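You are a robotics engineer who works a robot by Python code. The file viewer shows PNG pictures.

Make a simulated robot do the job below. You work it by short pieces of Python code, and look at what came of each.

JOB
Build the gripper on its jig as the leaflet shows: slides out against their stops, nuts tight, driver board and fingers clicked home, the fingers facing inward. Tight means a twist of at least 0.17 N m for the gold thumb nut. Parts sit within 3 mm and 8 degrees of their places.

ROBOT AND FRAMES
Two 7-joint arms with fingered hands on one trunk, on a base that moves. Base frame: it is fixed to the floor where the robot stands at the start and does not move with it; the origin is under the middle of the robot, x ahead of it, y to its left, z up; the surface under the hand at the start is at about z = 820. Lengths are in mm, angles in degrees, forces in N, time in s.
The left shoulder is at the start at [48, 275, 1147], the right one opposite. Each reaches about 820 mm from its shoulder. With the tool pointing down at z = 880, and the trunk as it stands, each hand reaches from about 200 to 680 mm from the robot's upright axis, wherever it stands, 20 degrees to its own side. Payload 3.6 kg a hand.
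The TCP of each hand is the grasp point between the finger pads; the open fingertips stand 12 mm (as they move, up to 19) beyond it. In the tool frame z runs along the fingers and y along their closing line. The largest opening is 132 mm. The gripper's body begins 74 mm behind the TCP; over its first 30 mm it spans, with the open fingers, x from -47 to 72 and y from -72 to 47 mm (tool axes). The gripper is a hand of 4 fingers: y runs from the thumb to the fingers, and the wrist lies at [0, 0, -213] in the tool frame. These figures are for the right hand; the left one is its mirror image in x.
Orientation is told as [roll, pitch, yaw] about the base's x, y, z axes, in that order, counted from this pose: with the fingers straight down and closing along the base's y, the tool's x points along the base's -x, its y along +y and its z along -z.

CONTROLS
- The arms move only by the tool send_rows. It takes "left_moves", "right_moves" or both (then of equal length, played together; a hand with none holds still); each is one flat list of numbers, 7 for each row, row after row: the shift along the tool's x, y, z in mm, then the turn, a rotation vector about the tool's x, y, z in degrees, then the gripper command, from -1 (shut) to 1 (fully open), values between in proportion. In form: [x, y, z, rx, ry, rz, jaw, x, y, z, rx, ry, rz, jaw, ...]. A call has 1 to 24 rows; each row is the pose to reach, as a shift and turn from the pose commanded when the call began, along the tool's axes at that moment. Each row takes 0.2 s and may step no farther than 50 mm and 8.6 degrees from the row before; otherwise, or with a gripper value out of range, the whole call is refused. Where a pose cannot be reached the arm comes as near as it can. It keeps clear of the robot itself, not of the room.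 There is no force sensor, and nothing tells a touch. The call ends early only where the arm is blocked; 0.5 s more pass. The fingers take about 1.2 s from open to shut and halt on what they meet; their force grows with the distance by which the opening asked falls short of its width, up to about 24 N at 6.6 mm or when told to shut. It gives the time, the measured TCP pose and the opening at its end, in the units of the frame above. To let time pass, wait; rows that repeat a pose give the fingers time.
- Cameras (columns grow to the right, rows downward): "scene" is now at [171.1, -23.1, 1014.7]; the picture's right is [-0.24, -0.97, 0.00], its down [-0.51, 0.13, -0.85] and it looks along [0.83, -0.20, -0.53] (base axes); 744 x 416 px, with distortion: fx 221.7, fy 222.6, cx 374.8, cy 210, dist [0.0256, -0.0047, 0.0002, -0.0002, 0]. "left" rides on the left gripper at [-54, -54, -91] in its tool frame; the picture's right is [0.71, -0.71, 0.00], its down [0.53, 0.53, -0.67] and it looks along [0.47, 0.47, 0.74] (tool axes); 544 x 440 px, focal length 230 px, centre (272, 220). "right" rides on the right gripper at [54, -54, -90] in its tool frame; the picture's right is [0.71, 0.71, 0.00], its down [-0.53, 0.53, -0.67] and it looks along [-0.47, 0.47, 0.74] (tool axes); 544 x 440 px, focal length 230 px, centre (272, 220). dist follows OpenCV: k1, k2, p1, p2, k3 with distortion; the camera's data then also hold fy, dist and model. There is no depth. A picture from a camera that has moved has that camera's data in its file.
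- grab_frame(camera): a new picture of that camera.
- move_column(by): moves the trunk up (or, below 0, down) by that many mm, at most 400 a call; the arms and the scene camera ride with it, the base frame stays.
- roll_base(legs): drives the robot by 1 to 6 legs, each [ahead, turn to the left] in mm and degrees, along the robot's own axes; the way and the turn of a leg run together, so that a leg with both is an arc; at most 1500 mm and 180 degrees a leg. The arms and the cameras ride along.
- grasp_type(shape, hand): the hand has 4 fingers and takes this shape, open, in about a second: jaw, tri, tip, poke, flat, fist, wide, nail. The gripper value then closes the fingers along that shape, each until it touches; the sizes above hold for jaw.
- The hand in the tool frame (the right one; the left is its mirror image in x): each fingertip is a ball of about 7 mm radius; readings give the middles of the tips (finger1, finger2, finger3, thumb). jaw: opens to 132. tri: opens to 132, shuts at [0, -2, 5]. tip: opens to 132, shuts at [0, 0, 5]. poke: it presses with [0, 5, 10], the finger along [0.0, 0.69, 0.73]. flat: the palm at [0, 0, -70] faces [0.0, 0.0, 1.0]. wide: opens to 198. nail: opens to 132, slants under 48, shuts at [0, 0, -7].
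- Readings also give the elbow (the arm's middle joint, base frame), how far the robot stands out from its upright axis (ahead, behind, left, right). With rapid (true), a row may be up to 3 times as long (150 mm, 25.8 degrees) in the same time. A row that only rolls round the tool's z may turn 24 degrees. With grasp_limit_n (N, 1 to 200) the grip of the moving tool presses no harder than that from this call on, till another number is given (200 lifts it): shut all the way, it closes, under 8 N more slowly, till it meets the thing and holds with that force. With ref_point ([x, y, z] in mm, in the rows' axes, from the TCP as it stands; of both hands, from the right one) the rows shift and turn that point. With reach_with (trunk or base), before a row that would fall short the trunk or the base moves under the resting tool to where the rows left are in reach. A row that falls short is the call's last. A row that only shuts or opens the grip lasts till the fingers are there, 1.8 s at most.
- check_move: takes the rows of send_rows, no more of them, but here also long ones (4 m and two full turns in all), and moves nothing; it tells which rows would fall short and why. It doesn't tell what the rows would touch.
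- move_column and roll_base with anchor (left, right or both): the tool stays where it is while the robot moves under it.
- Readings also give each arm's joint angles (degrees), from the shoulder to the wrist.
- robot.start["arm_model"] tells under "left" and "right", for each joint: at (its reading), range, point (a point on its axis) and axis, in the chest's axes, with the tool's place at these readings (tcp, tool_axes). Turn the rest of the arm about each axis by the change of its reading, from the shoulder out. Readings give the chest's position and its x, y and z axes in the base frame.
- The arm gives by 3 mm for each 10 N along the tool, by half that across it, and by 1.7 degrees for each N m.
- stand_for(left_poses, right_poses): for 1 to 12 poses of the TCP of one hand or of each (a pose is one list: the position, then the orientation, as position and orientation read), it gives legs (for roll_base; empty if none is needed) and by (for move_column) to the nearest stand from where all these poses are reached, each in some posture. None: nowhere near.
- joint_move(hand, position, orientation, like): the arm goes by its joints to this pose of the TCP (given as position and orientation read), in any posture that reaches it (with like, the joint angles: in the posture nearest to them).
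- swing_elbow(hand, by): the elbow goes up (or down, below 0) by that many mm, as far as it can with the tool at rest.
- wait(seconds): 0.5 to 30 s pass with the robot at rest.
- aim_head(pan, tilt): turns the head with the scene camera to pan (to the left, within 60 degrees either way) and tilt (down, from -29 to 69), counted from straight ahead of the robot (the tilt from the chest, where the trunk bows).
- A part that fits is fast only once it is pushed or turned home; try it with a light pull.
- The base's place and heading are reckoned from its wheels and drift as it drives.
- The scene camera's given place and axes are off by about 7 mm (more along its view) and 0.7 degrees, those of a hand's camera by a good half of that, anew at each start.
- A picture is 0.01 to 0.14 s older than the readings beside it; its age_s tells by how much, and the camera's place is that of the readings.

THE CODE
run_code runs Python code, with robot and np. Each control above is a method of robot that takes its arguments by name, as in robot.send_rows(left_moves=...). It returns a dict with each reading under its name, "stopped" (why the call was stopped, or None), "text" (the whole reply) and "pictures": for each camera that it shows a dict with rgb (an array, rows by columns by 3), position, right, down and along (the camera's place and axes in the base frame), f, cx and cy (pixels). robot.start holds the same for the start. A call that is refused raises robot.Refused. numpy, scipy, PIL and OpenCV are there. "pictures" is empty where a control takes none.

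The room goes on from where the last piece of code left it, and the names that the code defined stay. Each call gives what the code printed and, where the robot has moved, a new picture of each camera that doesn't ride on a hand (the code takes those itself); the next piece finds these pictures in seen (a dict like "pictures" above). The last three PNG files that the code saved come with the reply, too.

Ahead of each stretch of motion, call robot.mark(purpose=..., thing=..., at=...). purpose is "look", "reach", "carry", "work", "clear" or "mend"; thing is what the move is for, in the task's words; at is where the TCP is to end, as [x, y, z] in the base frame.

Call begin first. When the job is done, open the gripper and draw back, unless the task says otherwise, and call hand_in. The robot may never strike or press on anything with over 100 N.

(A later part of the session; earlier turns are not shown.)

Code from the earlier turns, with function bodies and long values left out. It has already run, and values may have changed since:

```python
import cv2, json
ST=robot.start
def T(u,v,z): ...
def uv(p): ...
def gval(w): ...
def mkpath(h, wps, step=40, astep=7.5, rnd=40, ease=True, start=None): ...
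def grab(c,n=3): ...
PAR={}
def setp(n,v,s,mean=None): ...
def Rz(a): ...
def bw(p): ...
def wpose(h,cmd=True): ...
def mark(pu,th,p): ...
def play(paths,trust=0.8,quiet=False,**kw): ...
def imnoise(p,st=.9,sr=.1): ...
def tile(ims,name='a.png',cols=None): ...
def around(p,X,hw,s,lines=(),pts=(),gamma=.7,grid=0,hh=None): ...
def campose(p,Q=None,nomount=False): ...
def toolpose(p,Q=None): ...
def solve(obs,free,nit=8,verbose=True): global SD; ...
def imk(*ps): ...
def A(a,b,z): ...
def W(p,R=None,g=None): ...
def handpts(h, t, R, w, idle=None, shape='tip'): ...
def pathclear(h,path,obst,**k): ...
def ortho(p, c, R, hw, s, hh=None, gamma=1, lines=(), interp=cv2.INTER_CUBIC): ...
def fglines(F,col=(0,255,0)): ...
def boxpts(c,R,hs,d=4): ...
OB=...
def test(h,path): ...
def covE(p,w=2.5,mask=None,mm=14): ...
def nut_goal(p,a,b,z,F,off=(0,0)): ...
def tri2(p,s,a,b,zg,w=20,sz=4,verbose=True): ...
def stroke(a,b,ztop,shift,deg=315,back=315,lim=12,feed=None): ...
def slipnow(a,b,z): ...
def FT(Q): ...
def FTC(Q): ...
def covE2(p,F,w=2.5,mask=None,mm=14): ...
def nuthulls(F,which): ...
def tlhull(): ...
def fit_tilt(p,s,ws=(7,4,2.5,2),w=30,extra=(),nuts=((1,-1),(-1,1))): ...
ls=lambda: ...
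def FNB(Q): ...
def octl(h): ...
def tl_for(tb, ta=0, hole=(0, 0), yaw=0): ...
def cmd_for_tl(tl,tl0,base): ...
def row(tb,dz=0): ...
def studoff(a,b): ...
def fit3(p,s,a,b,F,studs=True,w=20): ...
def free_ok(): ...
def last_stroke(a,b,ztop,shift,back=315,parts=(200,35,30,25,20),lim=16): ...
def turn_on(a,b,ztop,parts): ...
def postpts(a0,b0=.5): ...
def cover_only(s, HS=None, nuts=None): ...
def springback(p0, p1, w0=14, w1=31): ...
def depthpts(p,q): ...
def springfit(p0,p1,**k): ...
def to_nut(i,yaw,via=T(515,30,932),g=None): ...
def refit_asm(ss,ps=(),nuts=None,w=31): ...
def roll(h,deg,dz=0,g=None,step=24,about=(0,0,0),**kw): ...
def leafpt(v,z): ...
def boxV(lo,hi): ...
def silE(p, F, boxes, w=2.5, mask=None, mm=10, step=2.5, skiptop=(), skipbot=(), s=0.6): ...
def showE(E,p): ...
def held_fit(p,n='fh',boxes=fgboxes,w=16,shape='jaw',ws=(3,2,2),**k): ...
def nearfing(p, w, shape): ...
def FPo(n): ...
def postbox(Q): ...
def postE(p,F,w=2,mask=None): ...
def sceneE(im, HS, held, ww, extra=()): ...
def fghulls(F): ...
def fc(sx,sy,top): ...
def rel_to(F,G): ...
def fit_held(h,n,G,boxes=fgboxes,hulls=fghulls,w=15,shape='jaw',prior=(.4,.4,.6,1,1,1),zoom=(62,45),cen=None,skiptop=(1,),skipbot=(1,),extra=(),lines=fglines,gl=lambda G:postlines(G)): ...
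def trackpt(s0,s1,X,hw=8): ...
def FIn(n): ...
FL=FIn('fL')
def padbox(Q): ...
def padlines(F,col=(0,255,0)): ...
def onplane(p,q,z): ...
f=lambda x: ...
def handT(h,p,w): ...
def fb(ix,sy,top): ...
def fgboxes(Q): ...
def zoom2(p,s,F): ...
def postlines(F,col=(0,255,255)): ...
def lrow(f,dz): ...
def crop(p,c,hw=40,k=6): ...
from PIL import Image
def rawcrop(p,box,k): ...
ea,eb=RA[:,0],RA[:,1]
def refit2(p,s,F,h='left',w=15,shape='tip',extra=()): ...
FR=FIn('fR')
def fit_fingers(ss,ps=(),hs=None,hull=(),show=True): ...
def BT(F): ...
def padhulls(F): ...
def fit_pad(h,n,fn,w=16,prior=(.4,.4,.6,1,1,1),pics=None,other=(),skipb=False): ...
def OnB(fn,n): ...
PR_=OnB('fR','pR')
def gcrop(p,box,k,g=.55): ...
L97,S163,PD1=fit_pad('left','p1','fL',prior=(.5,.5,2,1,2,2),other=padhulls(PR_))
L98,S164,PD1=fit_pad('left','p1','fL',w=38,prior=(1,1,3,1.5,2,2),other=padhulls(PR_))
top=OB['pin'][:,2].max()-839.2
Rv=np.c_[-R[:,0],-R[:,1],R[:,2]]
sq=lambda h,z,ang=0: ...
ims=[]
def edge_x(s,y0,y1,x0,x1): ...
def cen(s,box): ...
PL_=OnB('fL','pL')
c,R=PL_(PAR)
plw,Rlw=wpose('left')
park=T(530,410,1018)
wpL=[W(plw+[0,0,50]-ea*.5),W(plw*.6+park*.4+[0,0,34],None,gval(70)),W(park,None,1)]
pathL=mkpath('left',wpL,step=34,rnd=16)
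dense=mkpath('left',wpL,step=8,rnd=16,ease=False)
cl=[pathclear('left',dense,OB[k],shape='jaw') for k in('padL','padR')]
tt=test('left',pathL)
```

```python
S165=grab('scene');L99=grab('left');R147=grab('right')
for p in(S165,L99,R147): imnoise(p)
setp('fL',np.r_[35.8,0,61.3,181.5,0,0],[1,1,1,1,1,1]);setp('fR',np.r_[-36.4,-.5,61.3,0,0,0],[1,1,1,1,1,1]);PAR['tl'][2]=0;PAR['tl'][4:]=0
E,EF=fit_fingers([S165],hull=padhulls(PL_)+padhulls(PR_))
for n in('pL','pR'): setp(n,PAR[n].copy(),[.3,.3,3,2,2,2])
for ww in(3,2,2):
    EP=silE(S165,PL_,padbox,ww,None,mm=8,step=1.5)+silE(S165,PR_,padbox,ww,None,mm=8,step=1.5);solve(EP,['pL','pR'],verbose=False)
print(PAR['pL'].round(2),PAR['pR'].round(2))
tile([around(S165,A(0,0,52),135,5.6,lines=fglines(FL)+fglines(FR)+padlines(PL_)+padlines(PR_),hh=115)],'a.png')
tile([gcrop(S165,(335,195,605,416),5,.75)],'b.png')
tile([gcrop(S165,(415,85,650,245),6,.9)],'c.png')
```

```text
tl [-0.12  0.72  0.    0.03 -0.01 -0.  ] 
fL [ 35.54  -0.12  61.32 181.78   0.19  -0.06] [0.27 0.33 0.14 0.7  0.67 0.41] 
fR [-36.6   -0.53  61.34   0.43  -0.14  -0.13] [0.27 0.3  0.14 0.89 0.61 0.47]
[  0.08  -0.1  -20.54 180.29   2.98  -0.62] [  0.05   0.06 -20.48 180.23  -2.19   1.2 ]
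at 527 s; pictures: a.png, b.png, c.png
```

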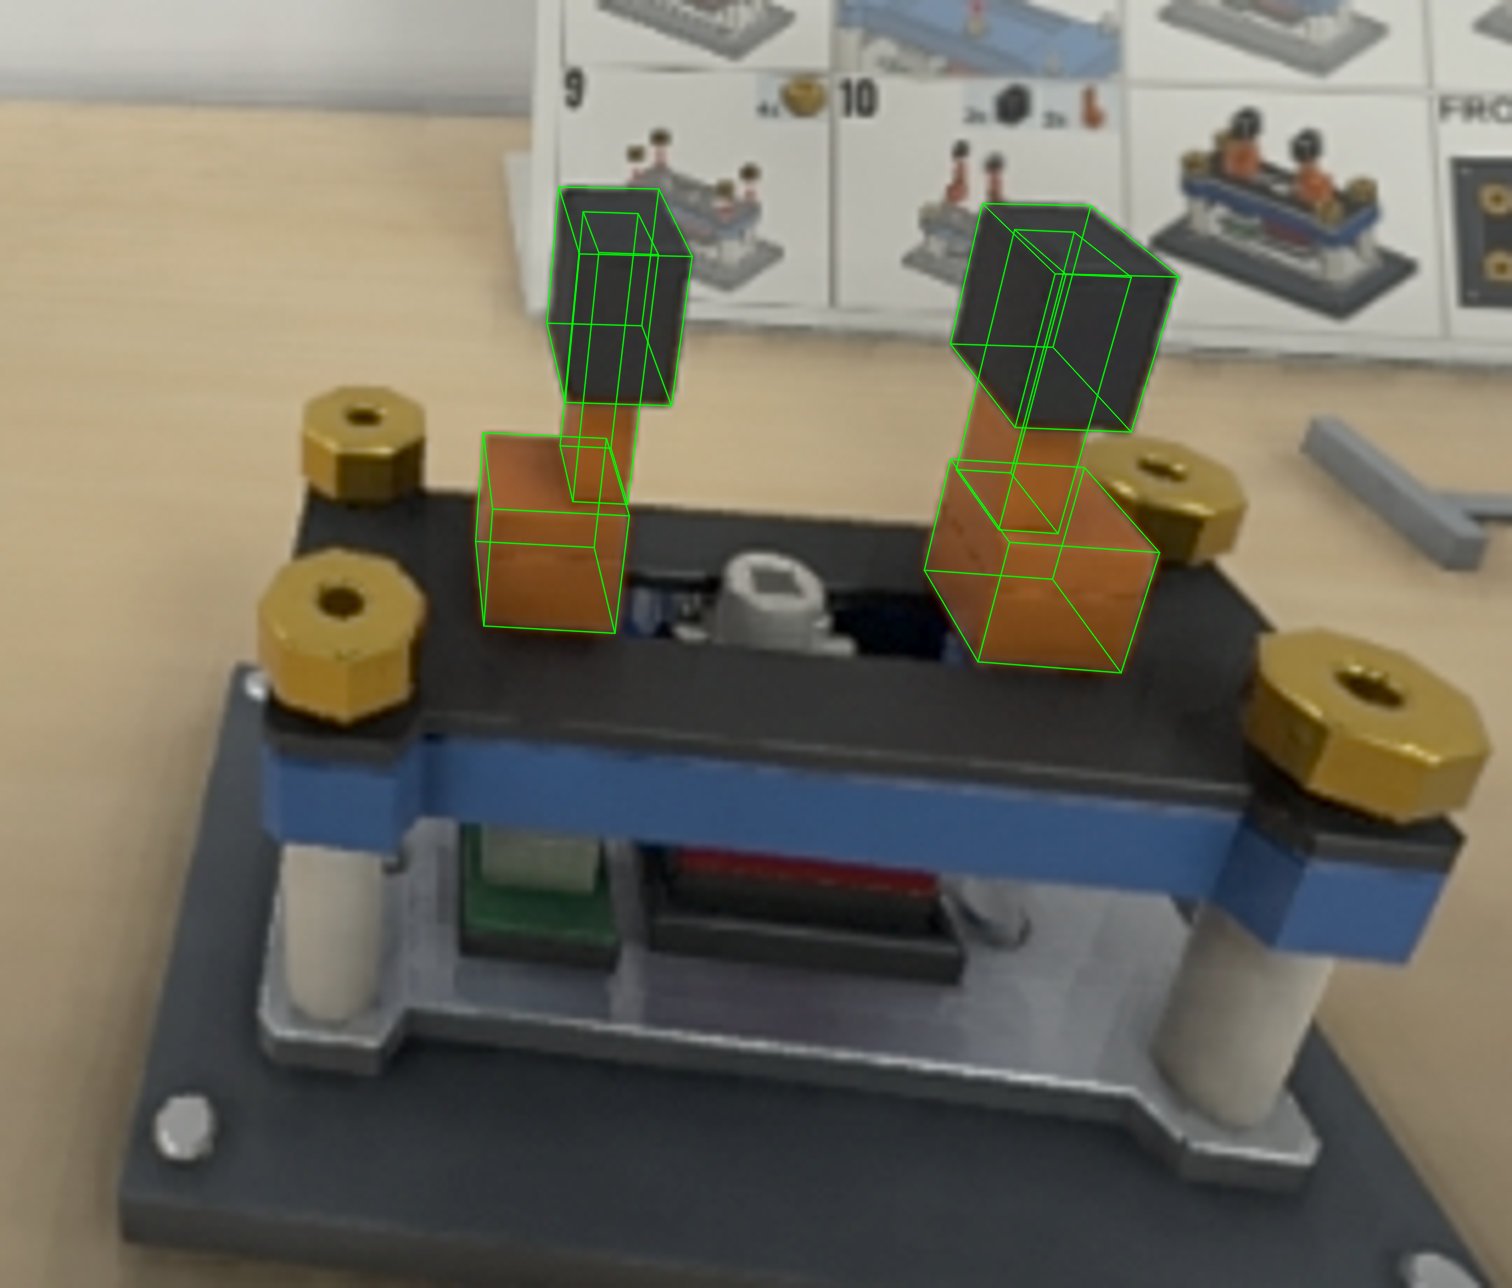

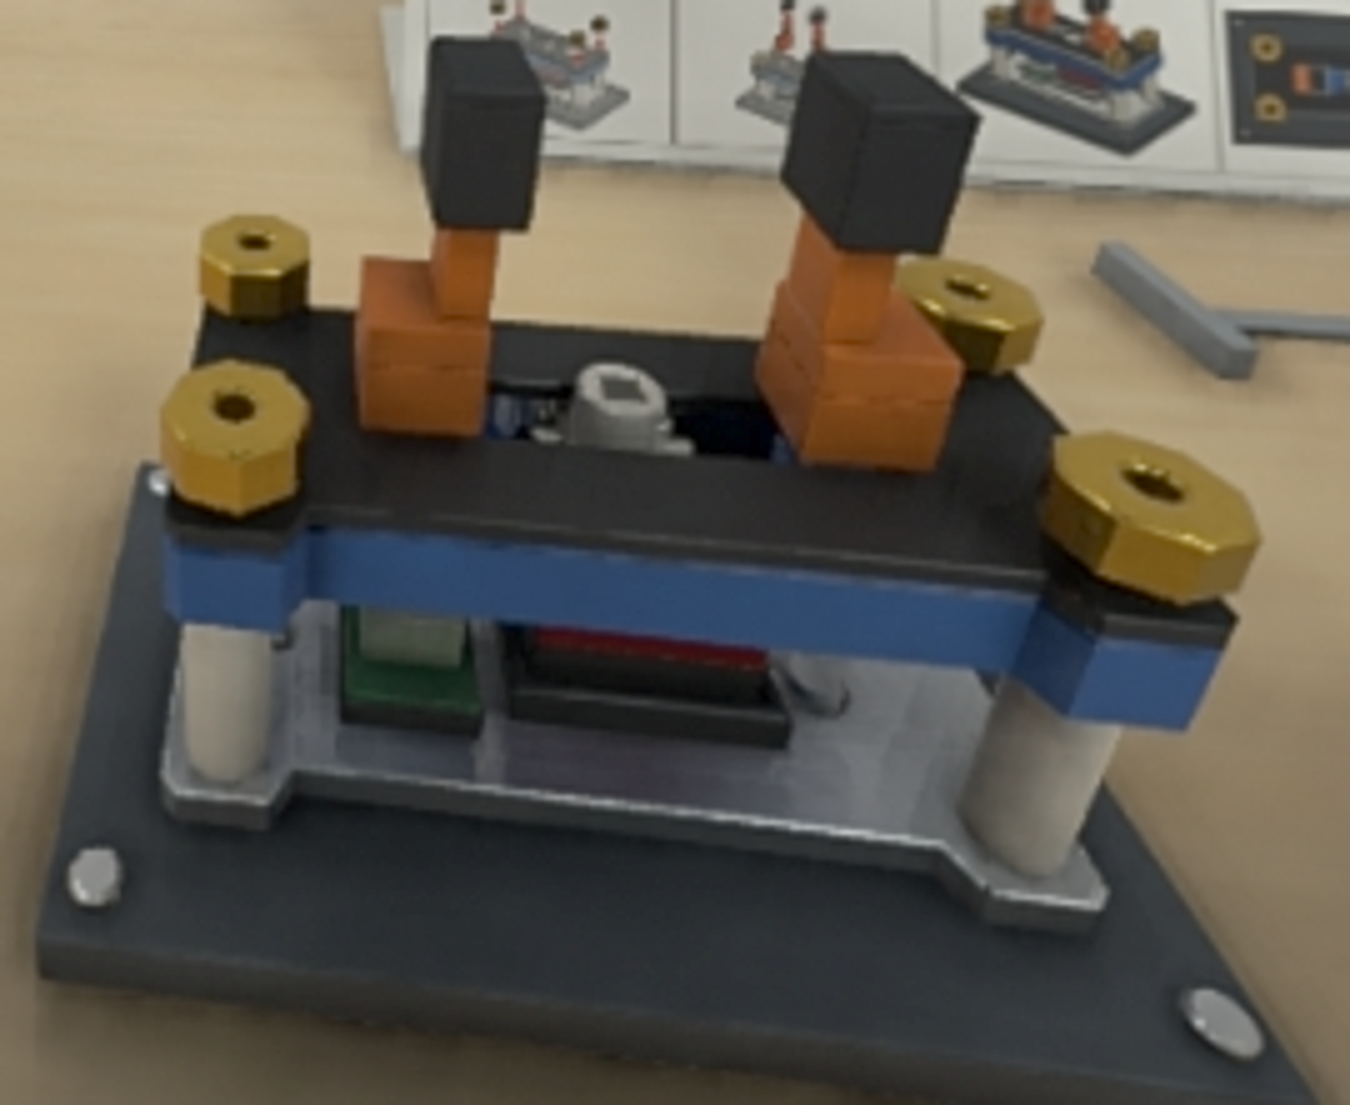

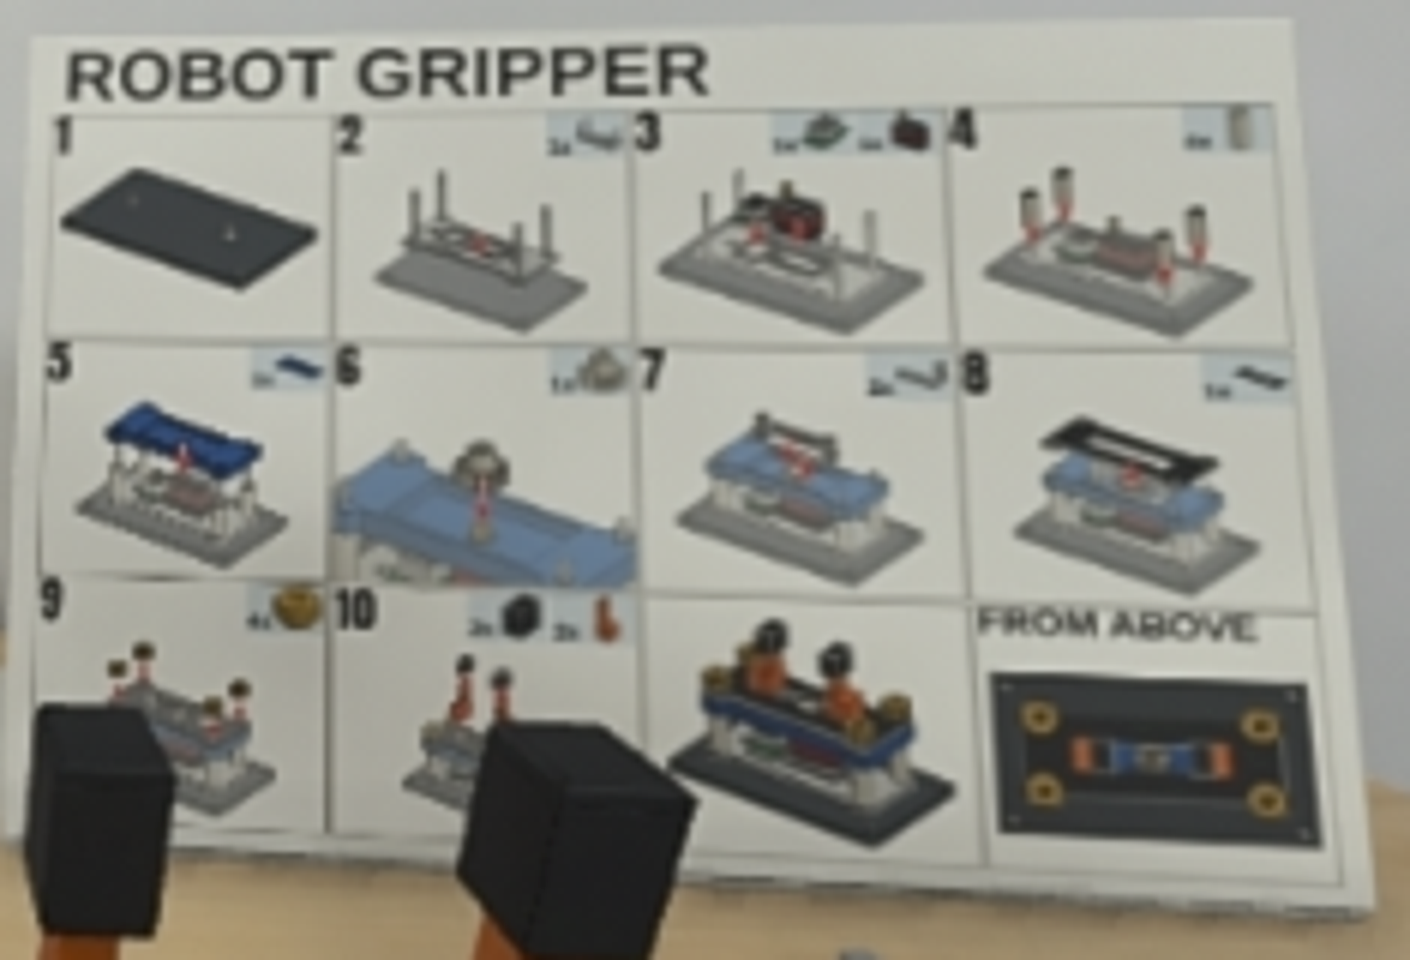

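```python
setp('tl',PAR['tl'].copy(),[1,1,1.5,1,1.5,1.5],mean=np.zeros(6));N0=np.array([[0,0,0,1.]]*6)
hl=fghulls(FL)+fghulls(FR)+padhulls(PL_)+padhulls(PR_)
for ww in(3,2,2):
    E=sceneE(S165,N0,hl,ww)+sceneE(L99,handpts('left',*toolpose(L99),125,shape='jaw'),hl,ww)+sceneE(R147,handpts('right',*toolpose(R147),131,shape='jaw'),hl,ww)
    solve(E,['tl']+imk(S165,L99,R147),verbose=False)
print(PAR['tl'].round(2),SD['tl'].round(2),ST['left_grip_width'],ST['right_grip_width'])
tile([cv2.resize(p['rgb'],None,fx=1.4,fy=1.4,interpolation=cv2.INTER_CUBIC) for p in(L99,R147)],'a.png')
```

```text
[-0.13  0.5  -0.03 -0.05 -0.42 -0.13] [0.53 0.7  0.5  0.39 0.35 0.36] 122.6 131.3
at 527 s; pictures: a.png
```

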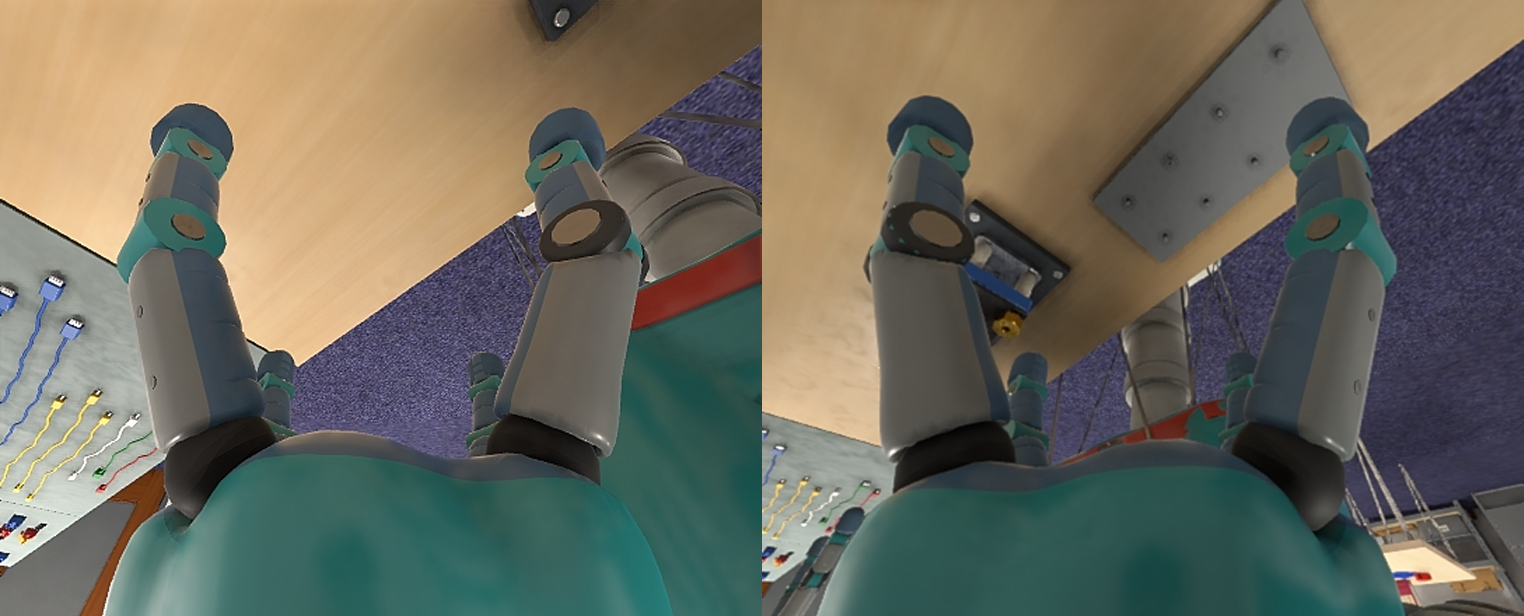

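Request:
hand_in()

```text
Handed in.
```

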